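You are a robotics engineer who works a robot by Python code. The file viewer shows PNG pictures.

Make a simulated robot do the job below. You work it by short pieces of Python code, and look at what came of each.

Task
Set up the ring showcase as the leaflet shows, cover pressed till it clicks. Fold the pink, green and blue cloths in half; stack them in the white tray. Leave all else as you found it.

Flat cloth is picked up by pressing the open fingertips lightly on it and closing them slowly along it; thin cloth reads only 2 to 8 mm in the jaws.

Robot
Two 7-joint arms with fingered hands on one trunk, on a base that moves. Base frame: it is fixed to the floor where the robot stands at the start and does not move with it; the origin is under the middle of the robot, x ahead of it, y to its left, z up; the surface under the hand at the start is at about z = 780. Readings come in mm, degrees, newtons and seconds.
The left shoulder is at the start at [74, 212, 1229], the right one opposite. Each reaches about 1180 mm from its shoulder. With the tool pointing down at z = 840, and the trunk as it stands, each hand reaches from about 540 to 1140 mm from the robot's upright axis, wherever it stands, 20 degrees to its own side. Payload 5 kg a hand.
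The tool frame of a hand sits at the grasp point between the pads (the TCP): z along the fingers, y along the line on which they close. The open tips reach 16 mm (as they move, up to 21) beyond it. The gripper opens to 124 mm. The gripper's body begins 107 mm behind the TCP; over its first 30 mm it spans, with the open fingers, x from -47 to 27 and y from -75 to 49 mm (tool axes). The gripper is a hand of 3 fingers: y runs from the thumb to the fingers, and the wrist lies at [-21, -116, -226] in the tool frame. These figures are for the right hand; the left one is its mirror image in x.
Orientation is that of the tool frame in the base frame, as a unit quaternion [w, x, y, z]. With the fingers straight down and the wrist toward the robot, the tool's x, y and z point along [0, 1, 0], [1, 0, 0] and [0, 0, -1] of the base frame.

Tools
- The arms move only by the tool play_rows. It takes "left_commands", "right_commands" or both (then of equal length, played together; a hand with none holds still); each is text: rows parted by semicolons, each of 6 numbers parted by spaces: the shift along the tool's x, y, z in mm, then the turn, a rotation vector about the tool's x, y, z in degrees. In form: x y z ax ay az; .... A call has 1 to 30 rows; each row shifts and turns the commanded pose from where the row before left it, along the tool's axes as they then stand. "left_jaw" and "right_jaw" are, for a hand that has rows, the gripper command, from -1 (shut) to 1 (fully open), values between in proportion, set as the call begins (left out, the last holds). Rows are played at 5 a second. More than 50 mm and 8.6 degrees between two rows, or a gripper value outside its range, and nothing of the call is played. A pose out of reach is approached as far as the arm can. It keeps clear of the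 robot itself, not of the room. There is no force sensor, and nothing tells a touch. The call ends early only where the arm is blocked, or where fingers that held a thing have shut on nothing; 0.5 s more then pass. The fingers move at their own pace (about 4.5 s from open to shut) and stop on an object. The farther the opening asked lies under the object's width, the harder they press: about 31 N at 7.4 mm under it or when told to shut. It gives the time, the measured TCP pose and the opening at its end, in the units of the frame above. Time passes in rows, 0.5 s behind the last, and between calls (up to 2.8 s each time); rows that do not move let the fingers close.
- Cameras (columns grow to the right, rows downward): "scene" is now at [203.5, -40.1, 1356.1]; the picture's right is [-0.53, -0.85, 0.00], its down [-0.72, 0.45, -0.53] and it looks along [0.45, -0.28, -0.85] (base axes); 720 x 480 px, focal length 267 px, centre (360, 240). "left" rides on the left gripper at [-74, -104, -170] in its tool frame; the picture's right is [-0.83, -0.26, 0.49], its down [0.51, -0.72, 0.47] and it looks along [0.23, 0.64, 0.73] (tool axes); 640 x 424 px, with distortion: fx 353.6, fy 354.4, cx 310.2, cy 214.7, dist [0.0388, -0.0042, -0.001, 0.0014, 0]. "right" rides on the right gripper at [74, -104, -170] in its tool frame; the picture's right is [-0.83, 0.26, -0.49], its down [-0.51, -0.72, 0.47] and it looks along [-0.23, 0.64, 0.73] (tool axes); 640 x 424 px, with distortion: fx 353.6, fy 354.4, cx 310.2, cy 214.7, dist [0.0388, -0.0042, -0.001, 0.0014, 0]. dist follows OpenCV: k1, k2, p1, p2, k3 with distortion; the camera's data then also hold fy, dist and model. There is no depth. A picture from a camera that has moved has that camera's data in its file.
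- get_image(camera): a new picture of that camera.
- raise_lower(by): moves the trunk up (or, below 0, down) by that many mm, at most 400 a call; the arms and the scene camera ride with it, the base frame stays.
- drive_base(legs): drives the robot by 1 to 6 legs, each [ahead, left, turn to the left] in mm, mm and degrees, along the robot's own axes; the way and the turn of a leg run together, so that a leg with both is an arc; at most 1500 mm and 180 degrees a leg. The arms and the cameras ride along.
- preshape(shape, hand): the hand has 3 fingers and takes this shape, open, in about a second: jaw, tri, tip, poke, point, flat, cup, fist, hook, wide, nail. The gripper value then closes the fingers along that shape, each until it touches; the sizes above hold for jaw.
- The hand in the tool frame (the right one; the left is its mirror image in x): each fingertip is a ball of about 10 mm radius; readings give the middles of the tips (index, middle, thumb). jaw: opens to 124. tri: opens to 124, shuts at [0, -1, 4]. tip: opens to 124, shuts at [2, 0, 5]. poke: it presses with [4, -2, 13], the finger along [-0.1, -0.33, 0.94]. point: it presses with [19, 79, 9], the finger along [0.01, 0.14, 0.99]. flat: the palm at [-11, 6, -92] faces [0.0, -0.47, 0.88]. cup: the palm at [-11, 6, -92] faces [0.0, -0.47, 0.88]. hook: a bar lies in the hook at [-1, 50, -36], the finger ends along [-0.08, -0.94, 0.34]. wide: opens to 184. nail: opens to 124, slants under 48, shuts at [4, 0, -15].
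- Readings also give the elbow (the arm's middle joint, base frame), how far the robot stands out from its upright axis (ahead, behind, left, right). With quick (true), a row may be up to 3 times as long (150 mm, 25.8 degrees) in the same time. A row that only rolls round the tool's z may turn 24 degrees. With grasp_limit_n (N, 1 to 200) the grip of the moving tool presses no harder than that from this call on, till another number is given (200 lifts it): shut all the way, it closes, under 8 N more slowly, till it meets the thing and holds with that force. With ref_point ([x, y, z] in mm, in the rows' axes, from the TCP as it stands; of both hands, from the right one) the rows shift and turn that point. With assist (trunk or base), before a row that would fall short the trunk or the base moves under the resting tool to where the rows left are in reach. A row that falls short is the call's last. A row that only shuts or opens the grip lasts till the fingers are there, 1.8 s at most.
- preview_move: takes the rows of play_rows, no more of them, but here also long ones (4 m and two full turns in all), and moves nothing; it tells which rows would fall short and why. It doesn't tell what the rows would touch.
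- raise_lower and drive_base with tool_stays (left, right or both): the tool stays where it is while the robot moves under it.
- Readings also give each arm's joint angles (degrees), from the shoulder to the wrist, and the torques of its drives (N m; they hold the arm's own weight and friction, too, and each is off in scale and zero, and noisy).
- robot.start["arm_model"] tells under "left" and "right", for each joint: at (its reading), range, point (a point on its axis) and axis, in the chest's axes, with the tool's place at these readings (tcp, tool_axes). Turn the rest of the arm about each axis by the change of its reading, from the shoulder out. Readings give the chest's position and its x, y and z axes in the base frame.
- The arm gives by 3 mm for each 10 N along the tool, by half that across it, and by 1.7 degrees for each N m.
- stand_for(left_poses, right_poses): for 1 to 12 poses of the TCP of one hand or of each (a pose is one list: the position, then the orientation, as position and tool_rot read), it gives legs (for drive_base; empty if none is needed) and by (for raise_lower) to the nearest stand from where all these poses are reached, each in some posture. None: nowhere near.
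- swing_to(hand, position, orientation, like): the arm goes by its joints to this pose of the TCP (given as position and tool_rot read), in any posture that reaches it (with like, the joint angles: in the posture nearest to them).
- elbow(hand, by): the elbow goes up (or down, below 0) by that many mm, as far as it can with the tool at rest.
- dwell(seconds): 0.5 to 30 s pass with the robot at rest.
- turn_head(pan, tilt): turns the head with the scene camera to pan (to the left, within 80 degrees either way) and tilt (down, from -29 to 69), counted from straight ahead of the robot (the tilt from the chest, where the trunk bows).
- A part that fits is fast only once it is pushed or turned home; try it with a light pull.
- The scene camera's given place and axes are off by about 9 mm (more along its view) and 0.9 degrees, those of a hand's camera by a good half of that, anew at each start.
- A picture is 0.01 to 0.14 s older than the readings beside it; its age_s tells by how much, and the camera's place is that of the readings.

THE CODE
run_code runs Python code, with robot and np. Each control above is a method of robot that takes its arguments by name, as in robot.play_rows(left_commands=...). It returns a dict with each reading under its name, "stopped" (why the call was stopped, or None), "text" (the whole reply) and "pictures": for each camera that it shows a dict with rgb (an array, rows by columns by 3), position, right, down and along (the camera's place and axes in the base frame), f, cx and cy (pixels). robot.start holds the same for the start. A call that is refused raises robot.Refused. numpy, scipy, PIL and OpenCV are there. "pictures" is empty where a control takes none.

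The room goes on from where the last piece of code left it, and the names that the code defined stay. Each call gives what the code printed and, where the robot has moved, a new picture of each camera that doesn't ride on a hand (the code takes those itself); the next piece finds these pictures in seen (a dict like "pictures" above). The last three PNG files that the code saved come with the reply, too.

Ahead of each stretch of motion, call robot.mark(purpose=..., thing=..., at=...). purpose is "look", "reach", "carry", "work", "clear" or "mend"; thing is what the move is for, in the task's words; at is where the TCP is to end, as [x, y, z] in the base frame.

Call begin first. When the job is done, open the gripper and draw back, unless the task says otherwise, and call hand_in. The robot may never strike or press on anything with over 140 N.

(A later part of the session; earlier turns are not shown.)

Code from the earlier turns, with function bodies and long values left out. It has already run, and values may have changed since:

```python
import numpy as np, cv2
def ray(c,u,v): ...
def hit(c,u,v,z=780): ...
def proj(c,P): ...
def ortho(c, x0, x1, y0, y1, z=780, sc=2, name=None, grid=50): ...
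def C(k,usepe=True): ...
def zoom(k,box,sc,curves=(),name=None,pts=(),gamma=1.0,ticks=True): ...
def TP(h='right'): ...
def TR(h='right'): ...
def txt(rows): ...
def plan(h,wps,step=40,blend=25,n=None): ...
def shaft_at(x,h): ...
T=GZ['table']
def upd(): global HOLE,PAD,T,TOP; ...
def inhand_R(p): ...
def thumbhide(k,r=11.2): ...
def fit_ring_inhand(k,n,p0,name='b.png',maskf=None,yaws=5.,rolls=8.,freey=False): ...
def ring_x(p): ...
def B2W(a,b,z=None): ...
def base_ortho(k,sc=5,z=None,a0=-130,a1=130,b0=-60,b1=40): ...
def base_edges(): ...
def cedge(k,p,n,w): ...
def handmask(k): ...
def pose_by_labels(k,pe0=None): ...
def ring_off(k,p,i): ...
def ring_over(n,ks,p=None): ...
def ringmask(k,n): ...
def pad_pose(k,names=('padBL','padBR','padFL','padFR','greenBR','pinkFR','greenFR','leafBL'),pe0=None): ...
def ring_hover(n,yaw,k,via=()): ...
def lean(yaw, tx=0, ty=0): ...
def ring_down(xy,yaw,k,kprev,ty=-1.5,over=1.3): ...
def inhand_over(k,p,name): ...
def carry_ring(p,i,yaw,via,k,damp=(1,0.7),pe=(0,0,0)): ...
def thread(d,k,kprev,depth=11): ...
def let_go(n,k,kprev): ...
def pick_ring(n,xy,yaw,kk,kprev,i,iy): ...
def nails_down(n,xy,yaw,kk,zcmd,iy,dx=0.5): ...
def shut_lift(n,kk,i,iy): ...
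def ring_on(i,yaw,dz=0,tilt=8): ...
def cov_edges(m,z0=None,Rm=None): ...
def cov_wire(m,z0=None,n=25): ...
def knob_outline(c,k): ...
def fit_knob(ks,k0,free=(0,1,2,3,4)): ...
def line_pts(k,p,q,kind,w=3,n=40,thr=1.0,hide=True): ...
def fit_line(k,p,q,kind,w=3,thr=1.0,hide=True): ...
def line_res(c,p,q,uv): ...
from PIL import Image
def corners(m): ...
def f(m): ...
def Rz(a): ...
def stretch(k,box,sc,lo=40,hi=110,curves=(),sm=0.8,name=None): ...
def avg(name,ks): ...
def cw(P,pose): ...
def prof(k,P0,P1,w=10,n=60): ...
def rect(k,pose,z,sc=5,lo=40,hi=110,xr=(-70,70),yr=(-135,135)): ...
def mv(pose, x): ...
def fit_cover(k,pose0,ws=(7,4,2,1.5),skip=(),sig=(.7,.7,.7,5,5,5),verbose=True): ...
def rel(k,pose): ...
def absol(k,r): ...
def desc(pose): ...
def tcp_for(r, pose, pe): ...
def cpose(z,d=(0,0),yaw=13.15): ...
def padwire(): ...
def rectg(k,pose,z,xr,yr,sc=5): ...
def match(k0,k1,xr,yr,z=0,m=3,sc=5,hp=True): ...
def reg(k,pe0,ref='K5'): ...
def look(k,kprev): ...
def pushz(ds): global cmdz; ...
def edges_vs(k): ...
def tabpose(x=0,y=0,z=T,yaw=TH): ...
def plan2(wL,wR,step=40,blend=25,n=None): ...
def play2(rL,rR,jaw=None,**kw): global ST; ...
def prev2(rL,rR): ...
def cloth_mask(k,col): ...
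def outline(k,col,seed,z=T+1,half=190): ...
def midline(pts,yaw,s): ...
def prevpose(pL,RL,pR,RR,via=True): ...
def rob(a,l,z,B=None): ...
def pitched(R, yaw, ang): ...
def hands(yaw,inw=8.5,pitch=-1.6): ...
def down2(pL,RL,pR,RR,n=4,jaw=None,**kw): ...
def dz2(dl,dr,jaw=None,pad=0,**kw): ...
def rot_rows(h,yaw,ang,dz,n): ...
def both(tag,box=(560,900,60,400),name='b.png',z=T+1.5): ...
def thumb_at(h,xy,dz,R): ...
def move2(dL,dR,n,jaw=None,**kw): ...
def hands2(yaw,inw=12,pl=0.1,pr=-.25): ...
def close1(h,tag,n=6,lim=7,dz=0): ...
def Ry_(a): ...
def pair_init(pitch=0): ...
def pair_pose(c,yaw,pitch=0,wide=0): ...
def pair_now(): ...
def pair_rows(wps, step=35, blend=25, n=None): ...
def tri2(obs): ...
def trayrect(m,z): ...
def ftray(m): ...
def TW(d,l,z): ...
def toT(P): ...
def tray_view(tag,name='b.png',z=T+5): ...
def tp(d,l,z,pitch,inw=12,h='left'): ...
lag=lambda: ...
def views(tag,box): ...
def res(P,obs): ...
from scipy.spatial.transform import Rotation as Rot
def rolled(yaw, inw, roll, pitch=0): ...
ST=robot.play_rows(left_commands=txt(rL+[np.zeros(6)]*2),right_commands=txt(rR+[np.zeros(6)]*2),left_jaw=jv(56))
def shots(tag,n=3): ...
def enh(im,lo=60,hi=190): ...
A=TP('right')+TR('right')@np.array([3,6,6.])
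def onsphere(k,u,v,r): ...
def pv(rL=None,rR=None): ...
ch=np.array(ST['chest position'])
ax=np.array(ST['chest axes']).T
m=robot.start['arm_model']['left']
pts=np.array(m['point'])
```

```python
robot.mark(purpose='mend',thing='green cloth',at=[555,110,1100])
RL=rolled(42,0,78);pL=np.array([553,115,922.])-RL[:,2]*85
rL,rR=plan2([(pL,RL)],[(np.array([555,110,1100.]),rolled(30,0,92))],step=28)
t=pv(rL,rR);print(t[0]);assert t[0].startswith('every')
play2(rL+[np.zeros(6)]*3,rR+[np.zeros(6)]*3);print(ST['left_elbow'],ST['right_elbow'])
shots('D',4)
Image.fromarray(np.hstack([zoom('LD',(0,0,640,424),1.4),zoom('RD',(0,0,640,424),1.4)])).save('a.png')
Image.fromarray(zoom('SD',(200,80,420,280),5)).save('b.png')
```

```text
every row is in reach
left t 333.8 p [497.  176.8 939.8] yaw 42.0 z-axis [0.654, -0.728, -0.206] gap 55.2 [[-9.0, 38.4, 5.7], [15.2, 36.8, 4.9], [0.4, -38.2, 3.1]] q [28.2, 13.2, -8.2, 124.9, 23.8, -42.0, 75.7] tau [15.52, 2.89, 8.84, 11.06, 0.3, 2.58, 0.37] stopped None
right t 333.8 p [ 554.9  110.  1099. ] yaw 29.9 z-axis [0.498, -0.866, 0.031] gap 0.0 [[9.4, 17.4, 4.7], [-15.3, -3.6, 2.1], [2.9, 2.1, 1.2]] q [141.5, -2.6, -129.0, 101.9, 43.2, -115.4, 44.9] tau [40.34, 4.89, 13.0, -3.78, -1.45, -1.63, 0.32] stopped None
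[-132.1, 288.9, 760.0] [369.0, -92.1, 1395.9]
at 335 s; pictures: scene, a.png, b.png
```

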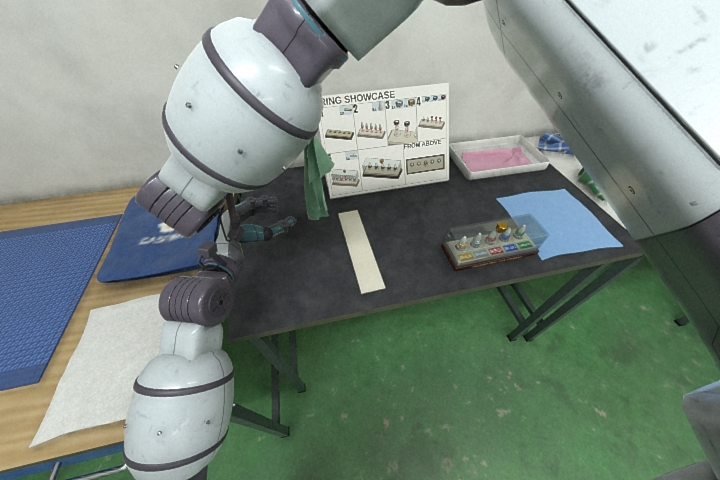

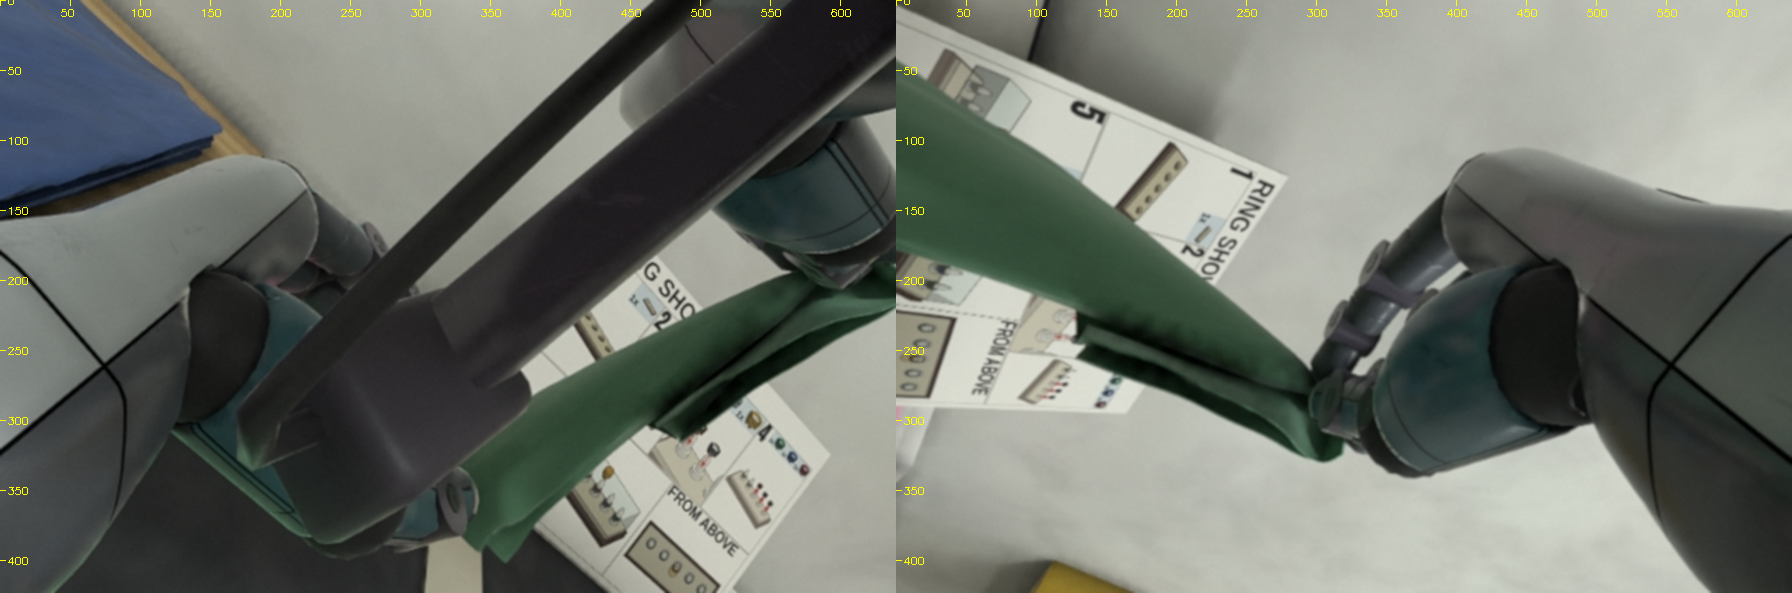

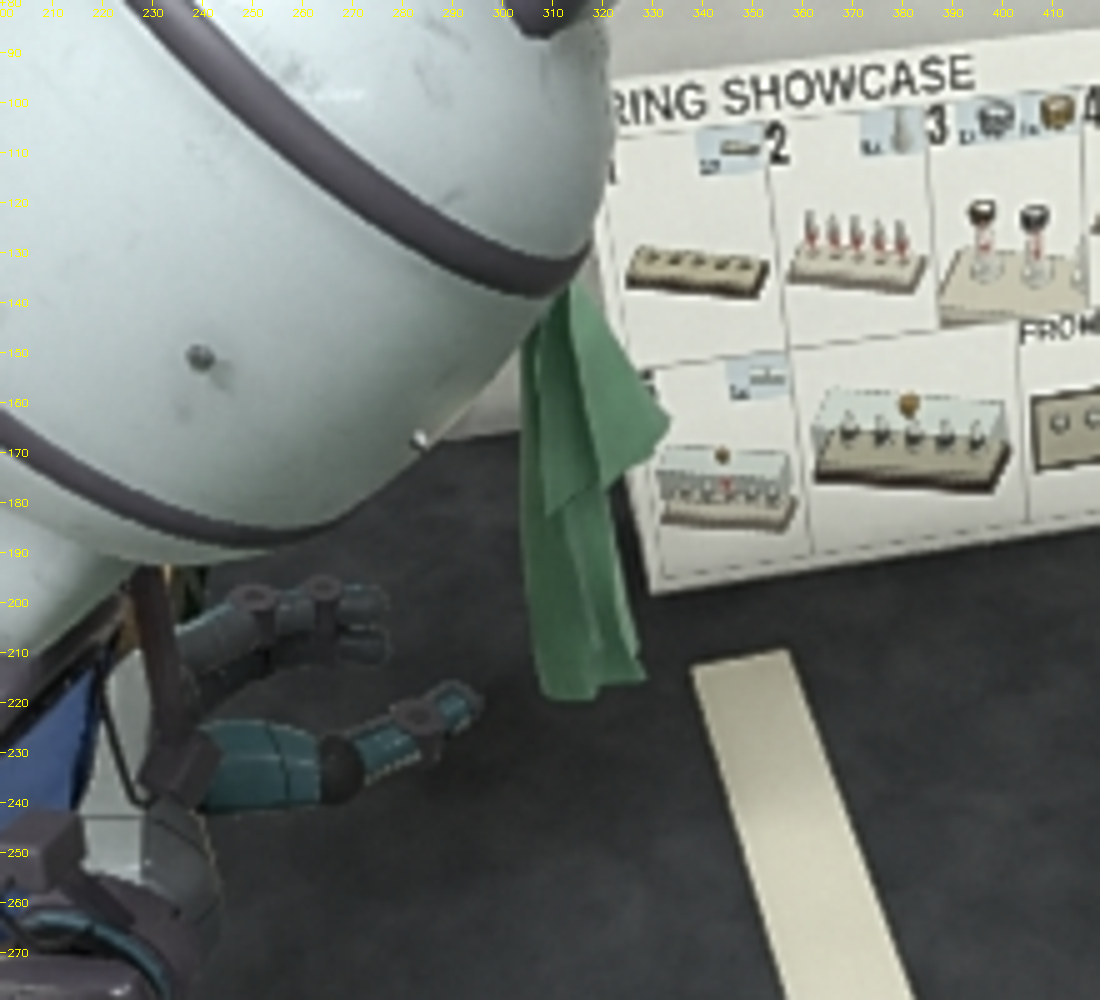

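```python
shots('E',8)
Image.fromarray(enh(zoom('LE',(320,170,640,424),4.6),10,130)).save('a.png')
Image.fromarray(enh(zoom('RE',(0,40,330,340),4.2),10,130)).save('b.png')
Image.fromarray(enh(zoom('SE',(290,130,345,230),12),30,170)).save('c.png')
for h in ('LE','RE'): print(np.round(C(h)['position']))
```

```text
[ 317.  219. 1048.]
[ 382.  207. 1020.]
at 336 s; pictures: a.png, b.png, c.png
```

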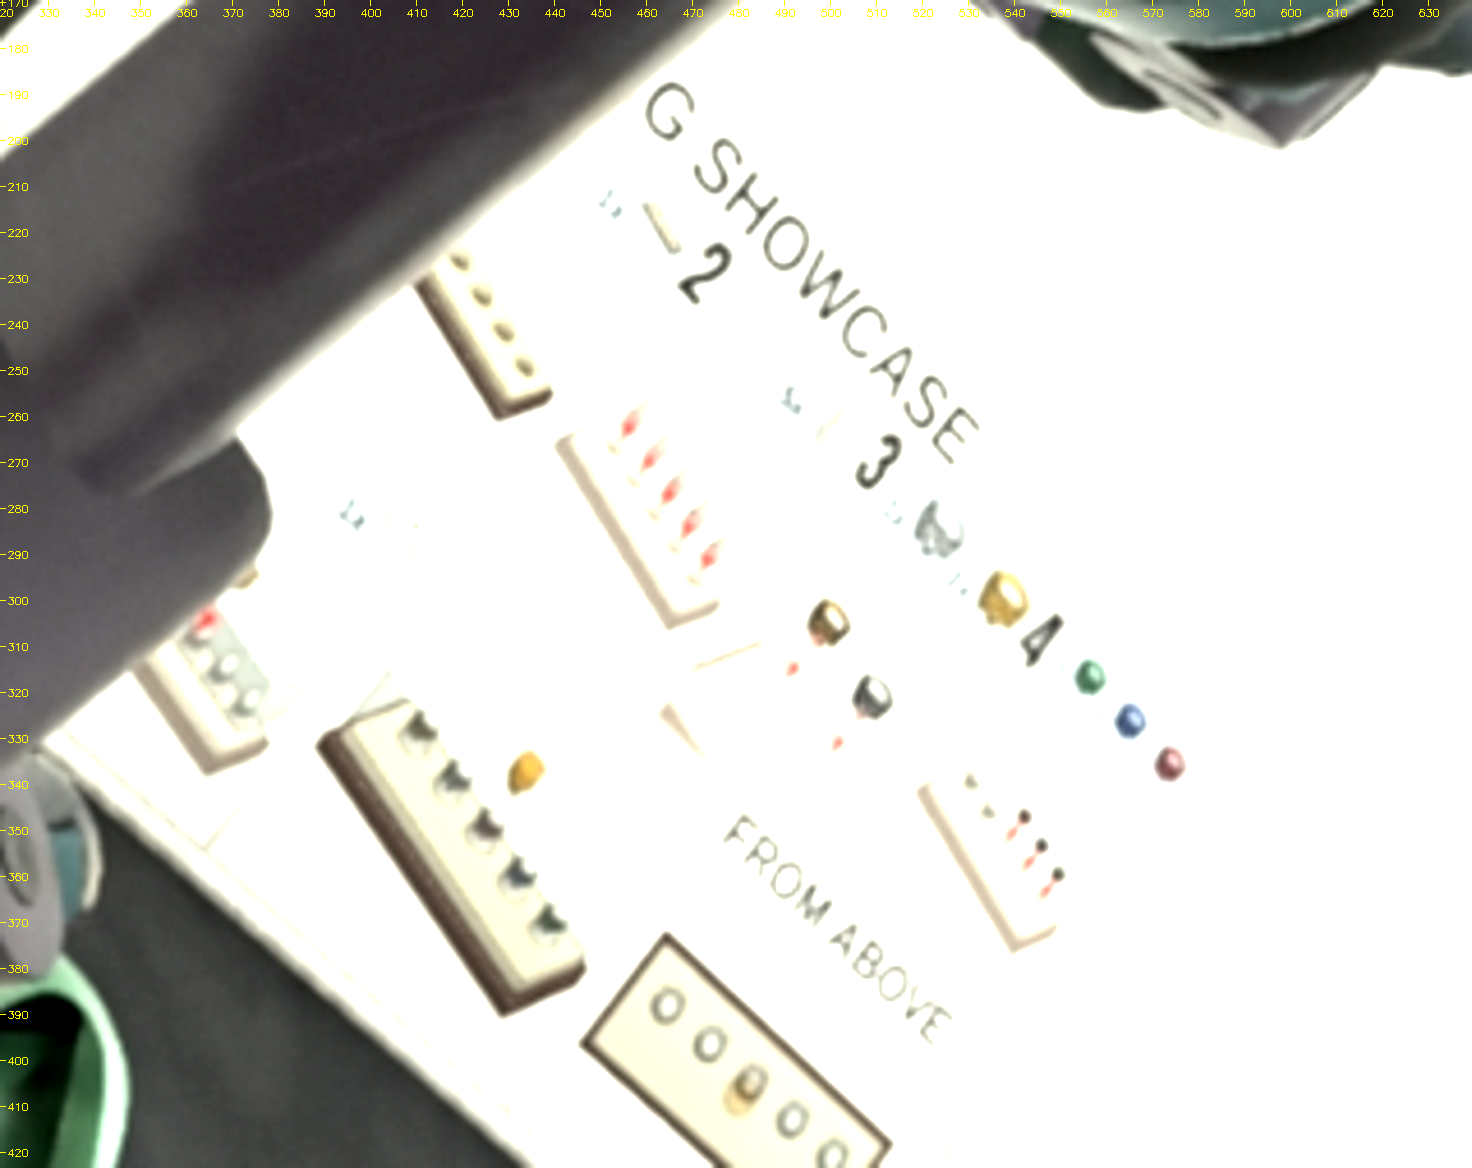

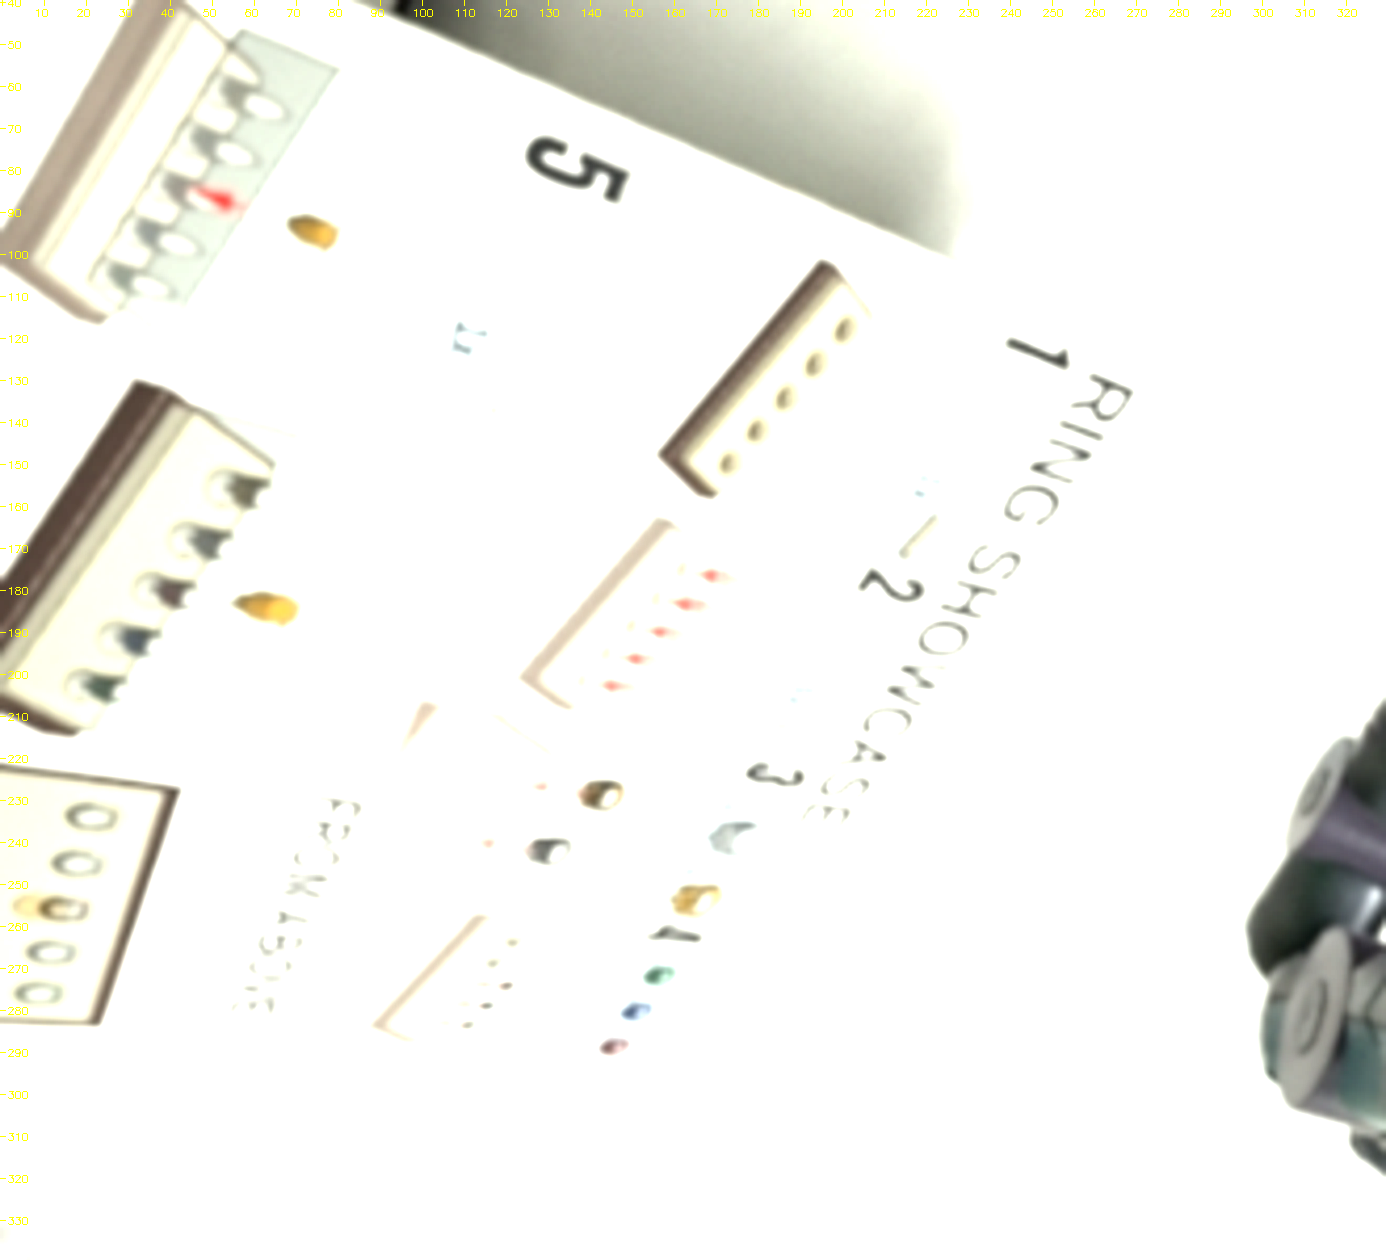

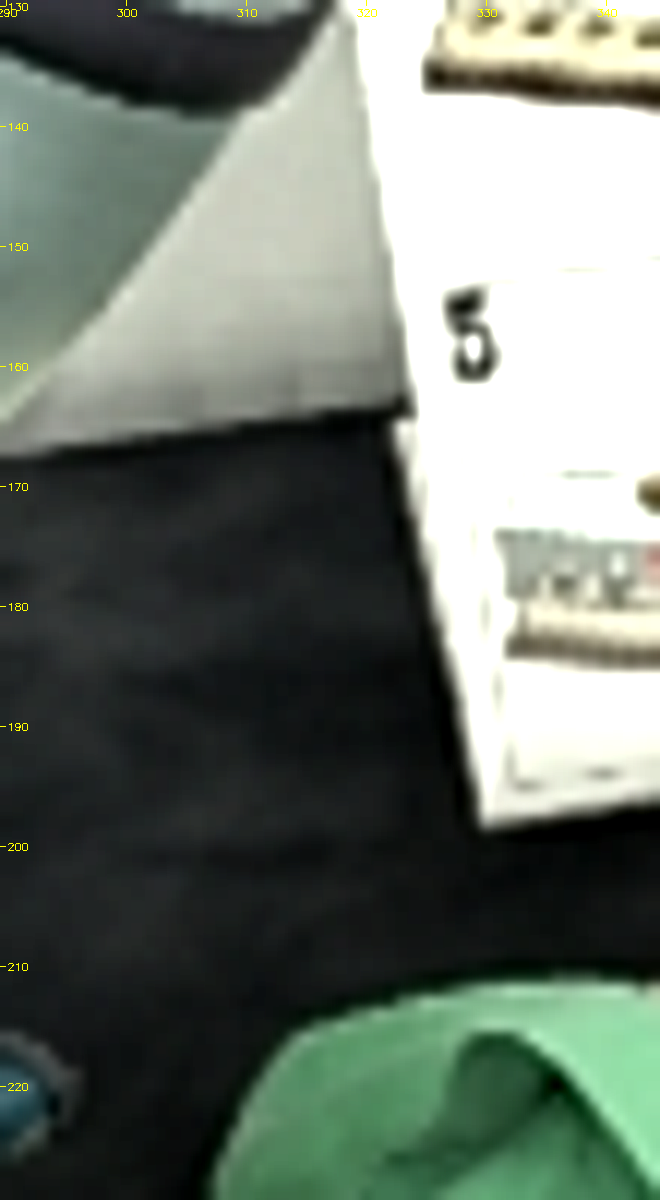

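```python
shots('F',6)
Image.fromarray(zoom('SF',(0,0,720,480),1.6)).save('a.png')
Image.fromarray(enh(zoom('SF',(280,195,400,305),10),20,210)).save('b.png')
Image.fromarray(ortho(C('SF'),400,750,-100,250,z=T+8,sc=3)).save('c.png')
```

```text
at 336 s; pictures: a.png, b.png, c.png
```

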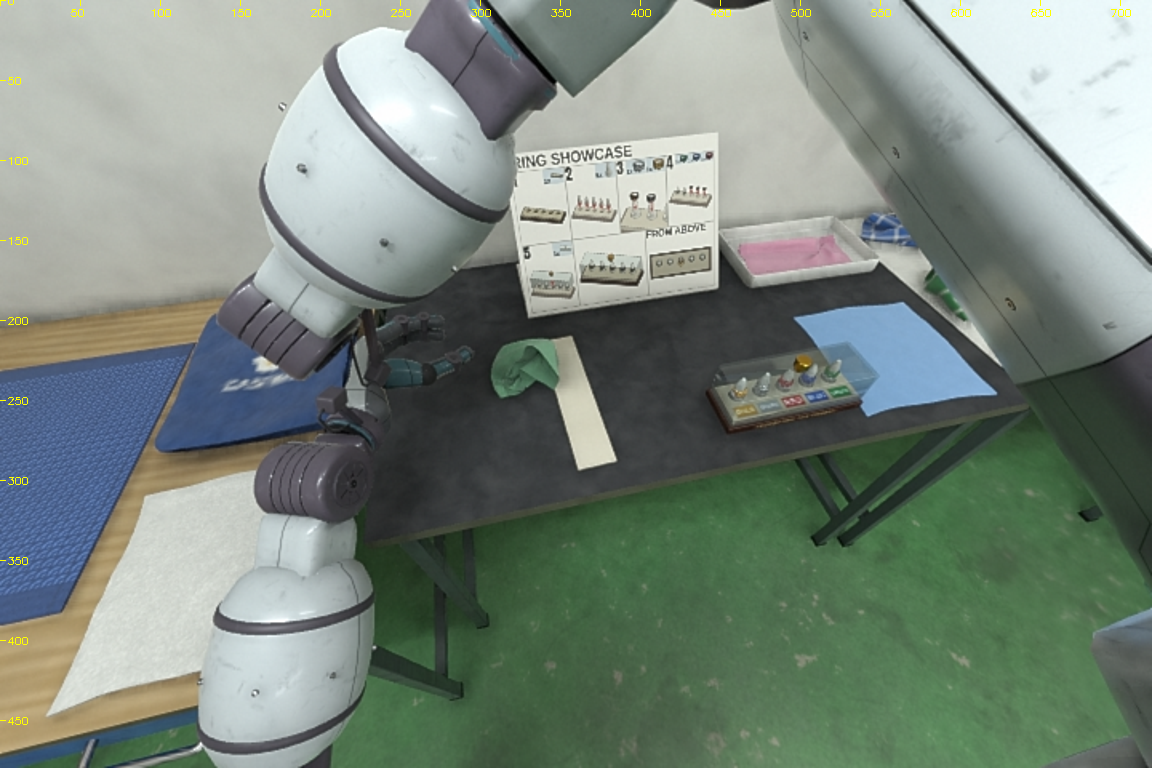

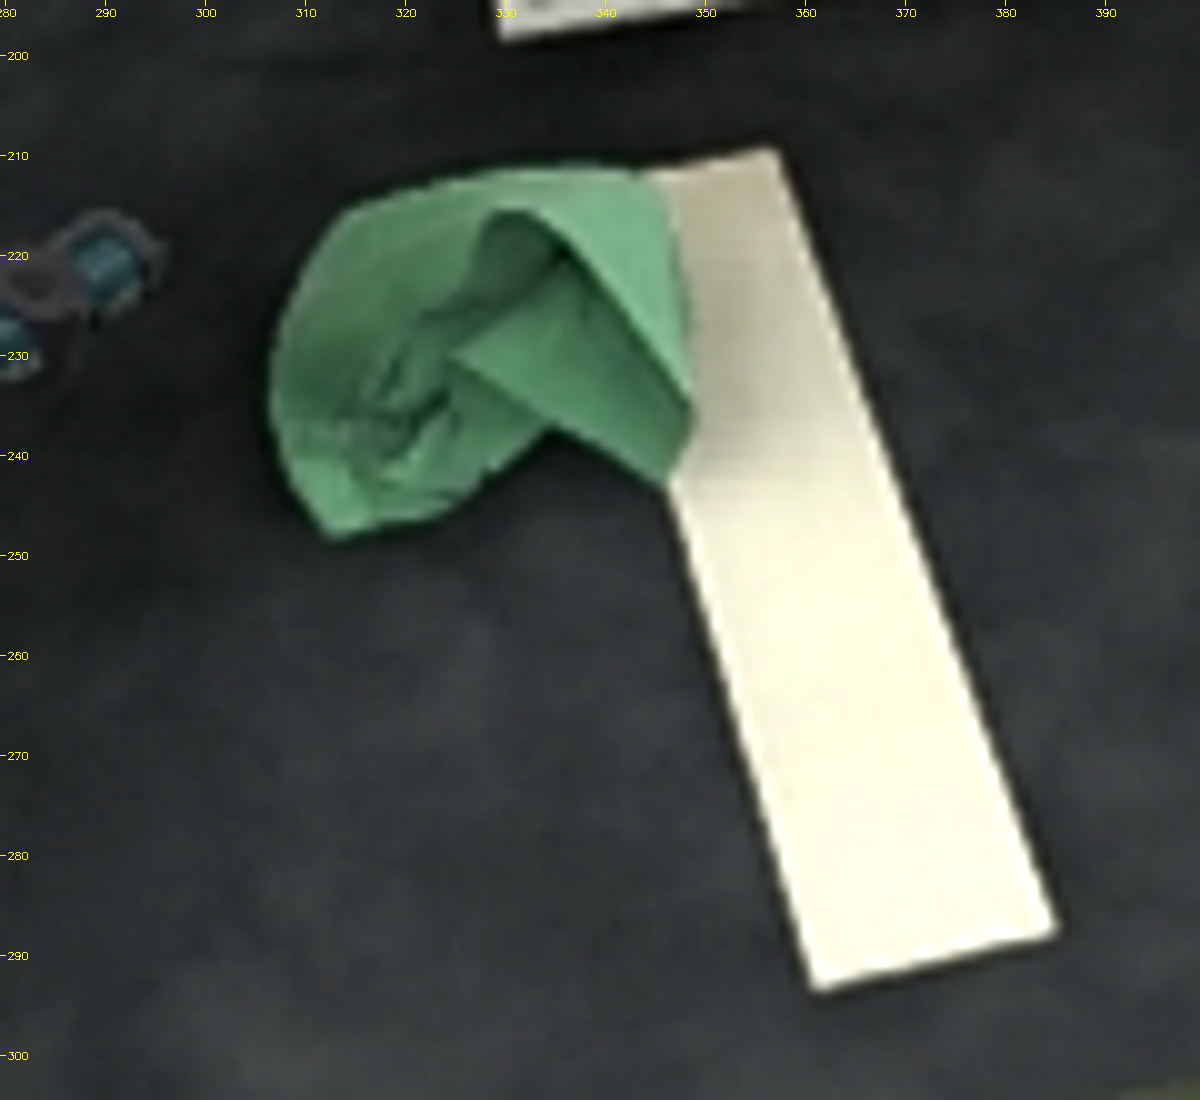

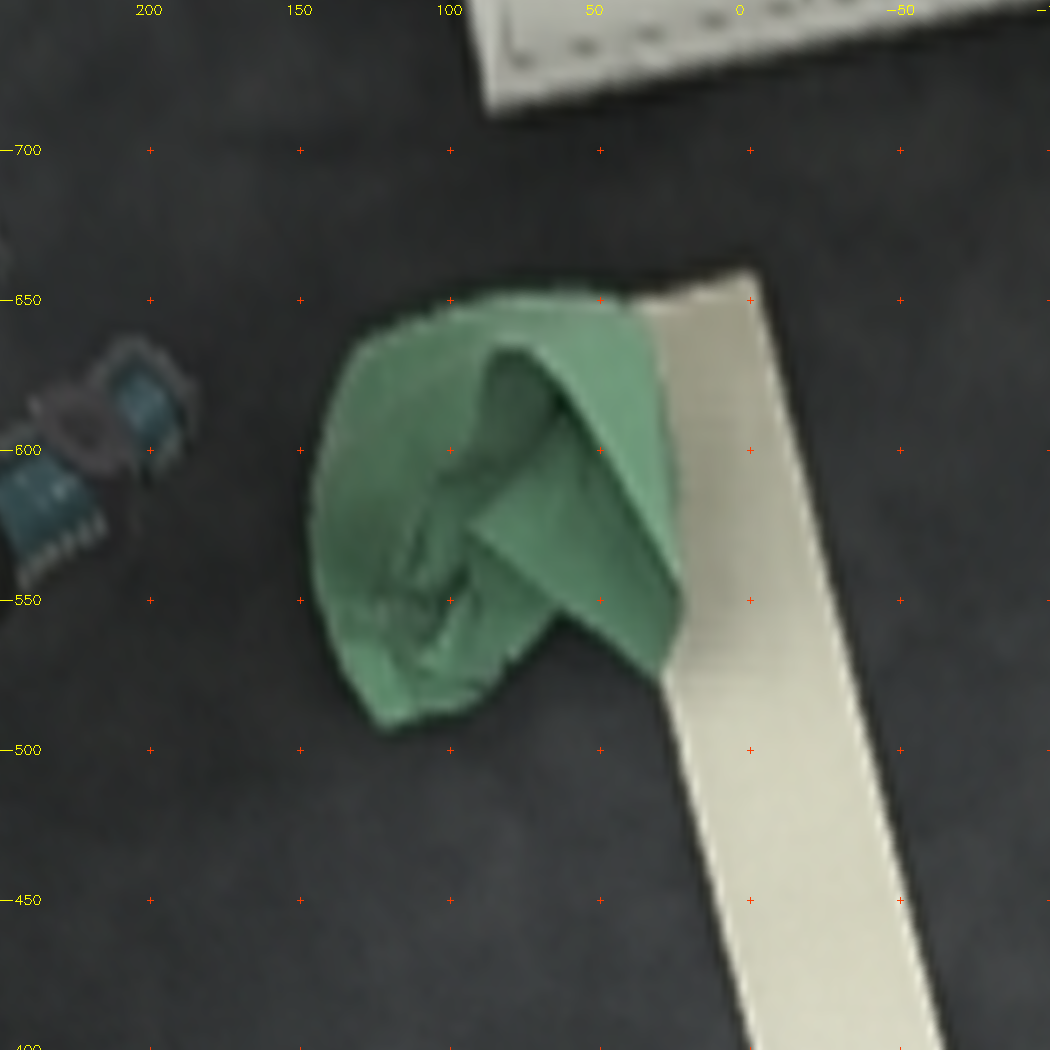

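```python
wL=[(np.array([530,270,900.]),rolled(11,-5,50)),(np.array([575,205,865.]),lean(0))]
wR=[(np.array([570,80,1040.]),rolled(11,11,50)),(np.array([605,-10,875.]),lean(22))]
rL,rR=plan2(wL,wR,step=40,blend=60)
t=pv(rL,rR);print(len(rL),t[0]);assert t[0].startswith('every')
# distance of the two hand cameras along the way
def poses(h,rows):
    p,R=TP(h),TR(h);o=[]
    for r in rows:
        p=p+R@np.array(r[:3]);R=R@Rot.from_rotvec(np.radians(r[3:])).as_matrix();o.append((p,R))
    return o
def camgap(rL,rR): return [round(np.linalg.norm(a[0]+a[1]@[-74,-104,-170]-b[0]-b[1]@[74,-104,-170])) for a,b in zip(poses('left',rL),poses('right',rR))]
print(camgap(rL,rR))
```

```text
16 every row is in reach
[67, 62, 61, 68, 81, 97, 113, 118, 115, 110, 107, 106, 106, 108, 111, 112]
at 336 s; pictures: scene
```

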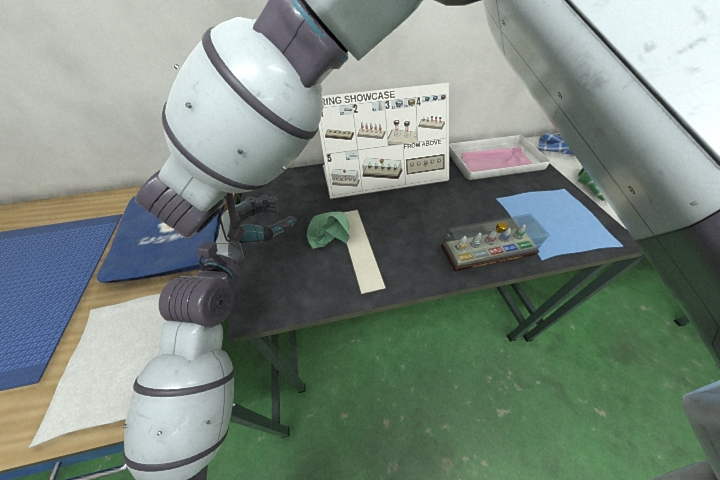

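```python
wL=[(TP('left')+[-15,55,-30],rolled(36,0,75)),(np.array([530,280,890.]),rolled(11,-5,45)),(np.array([575,205,865.]),lean(0))]
rL,rR=plan2(wL,wR,step=40,blend=50)
t=pv(rL,rR);print(len(rL),t[0],camgap(rL,rR));assert t[0].startswith('every') and min(camgap(rL,rR))>=70
robot.mark(purpose='mend',thing='green cloth',at=[575,205,865])
play2(rL,rR,50,grasp_limit_n=200);print(ST['left_elbow'],ST['right_elbow'])
shots('G',6)
Image.fromarray(np.hstack([zoom('LG',(0,0,640,424),1.4),zoom('RG',(0,0,640,424),1.4)])).save('a.png')
Image.fromarray(np.hstack([enh(ortho(C(k),480,680,-10,190,z=T+10,sc=4),10,200) for k in ('LG','RG')])).save('b.png')
```

```text
16 every row is in reach [72, 83, 99, 101, 105, 111, 120, 131, 135, 129, 122, 117, 113, 112, 112, 112]
left t 339.7 p [574.7 205.5 866.4] yaw 0.2 z-axis [0.008, 0.0, -1.0] gap 49.0 [[-7.9, 34.3, 4.5], [14.3, 34.6, 4.4], [0.5, -37.0, 4.1]] q [76.0, 33.7, -50.6, 104.7, 34.3, -79.9, 39.8] tau [35.13, 4.34, 21.35, 4.84, -0.55, 1.61, 0.52] stopped None
right t 339.7 p [605.5 -10.  876.3] yaw 22.0 z-axis [0.003, -0.002, -1.0] gap 49.3 [[8.8, 34.8, 5.2], [-15.6, 36.0, 4.6], [0.0, -35.9, 3.1]] q [113.5, 47.0, -99.7, 108.1, 48.9, -58.8, 65.0] tau [38.4, 0.13, 21.94, 1.28, -1.17, 0.57, 0.38] stopped None
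[118.9, 484.0, 966.9] [354.1, -478.8, 1193.1]
at 340 s; pictures: scene, a.png, b.png
```

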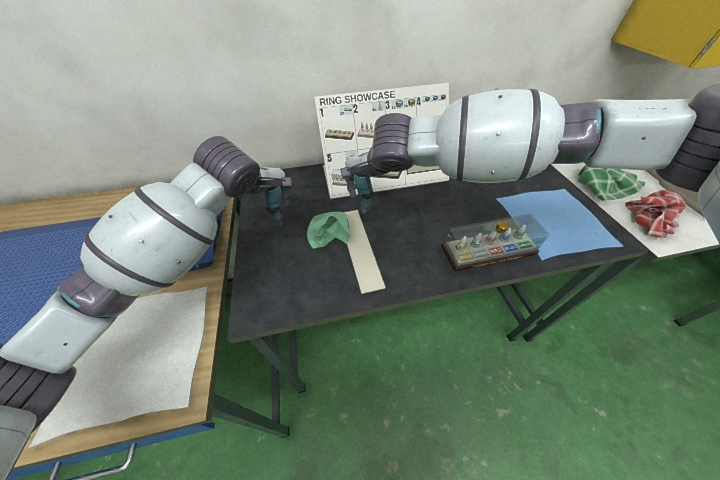

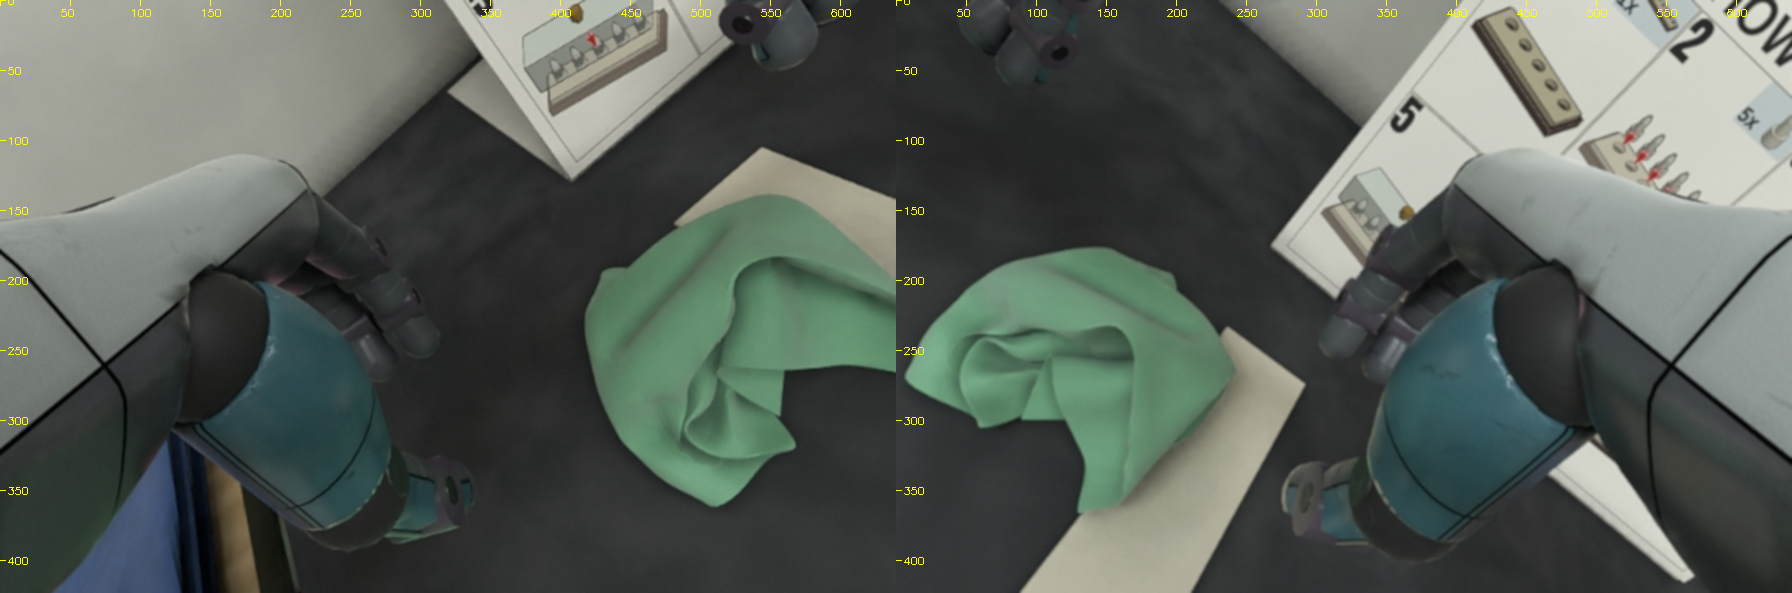

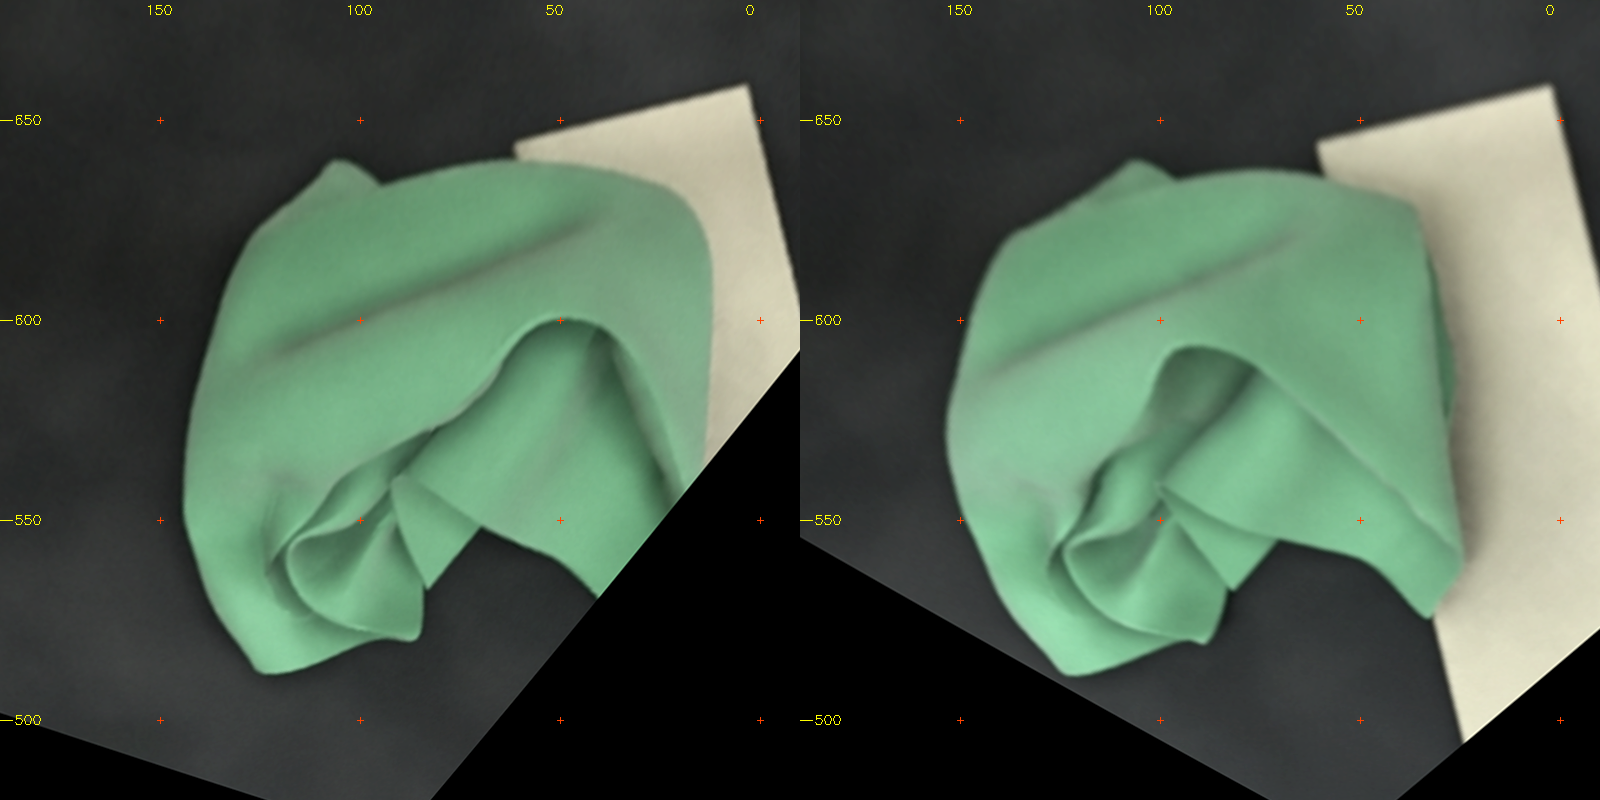

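```python
shots('H',8)
Image.fromarray(enh(zoom('LH',(410,130,640,370),5),30,190)).save('a.png')
Image.fromarray(enh(zoom('RH',(0,170,250,375),5),30,190)).save('b.png')
Image.fromarray(enh(zoom('SH',(300,205,355,255),20),30,190)).save('c.png')
```

```text
at 340 s; pictures: a.png, b.png, c.png
```

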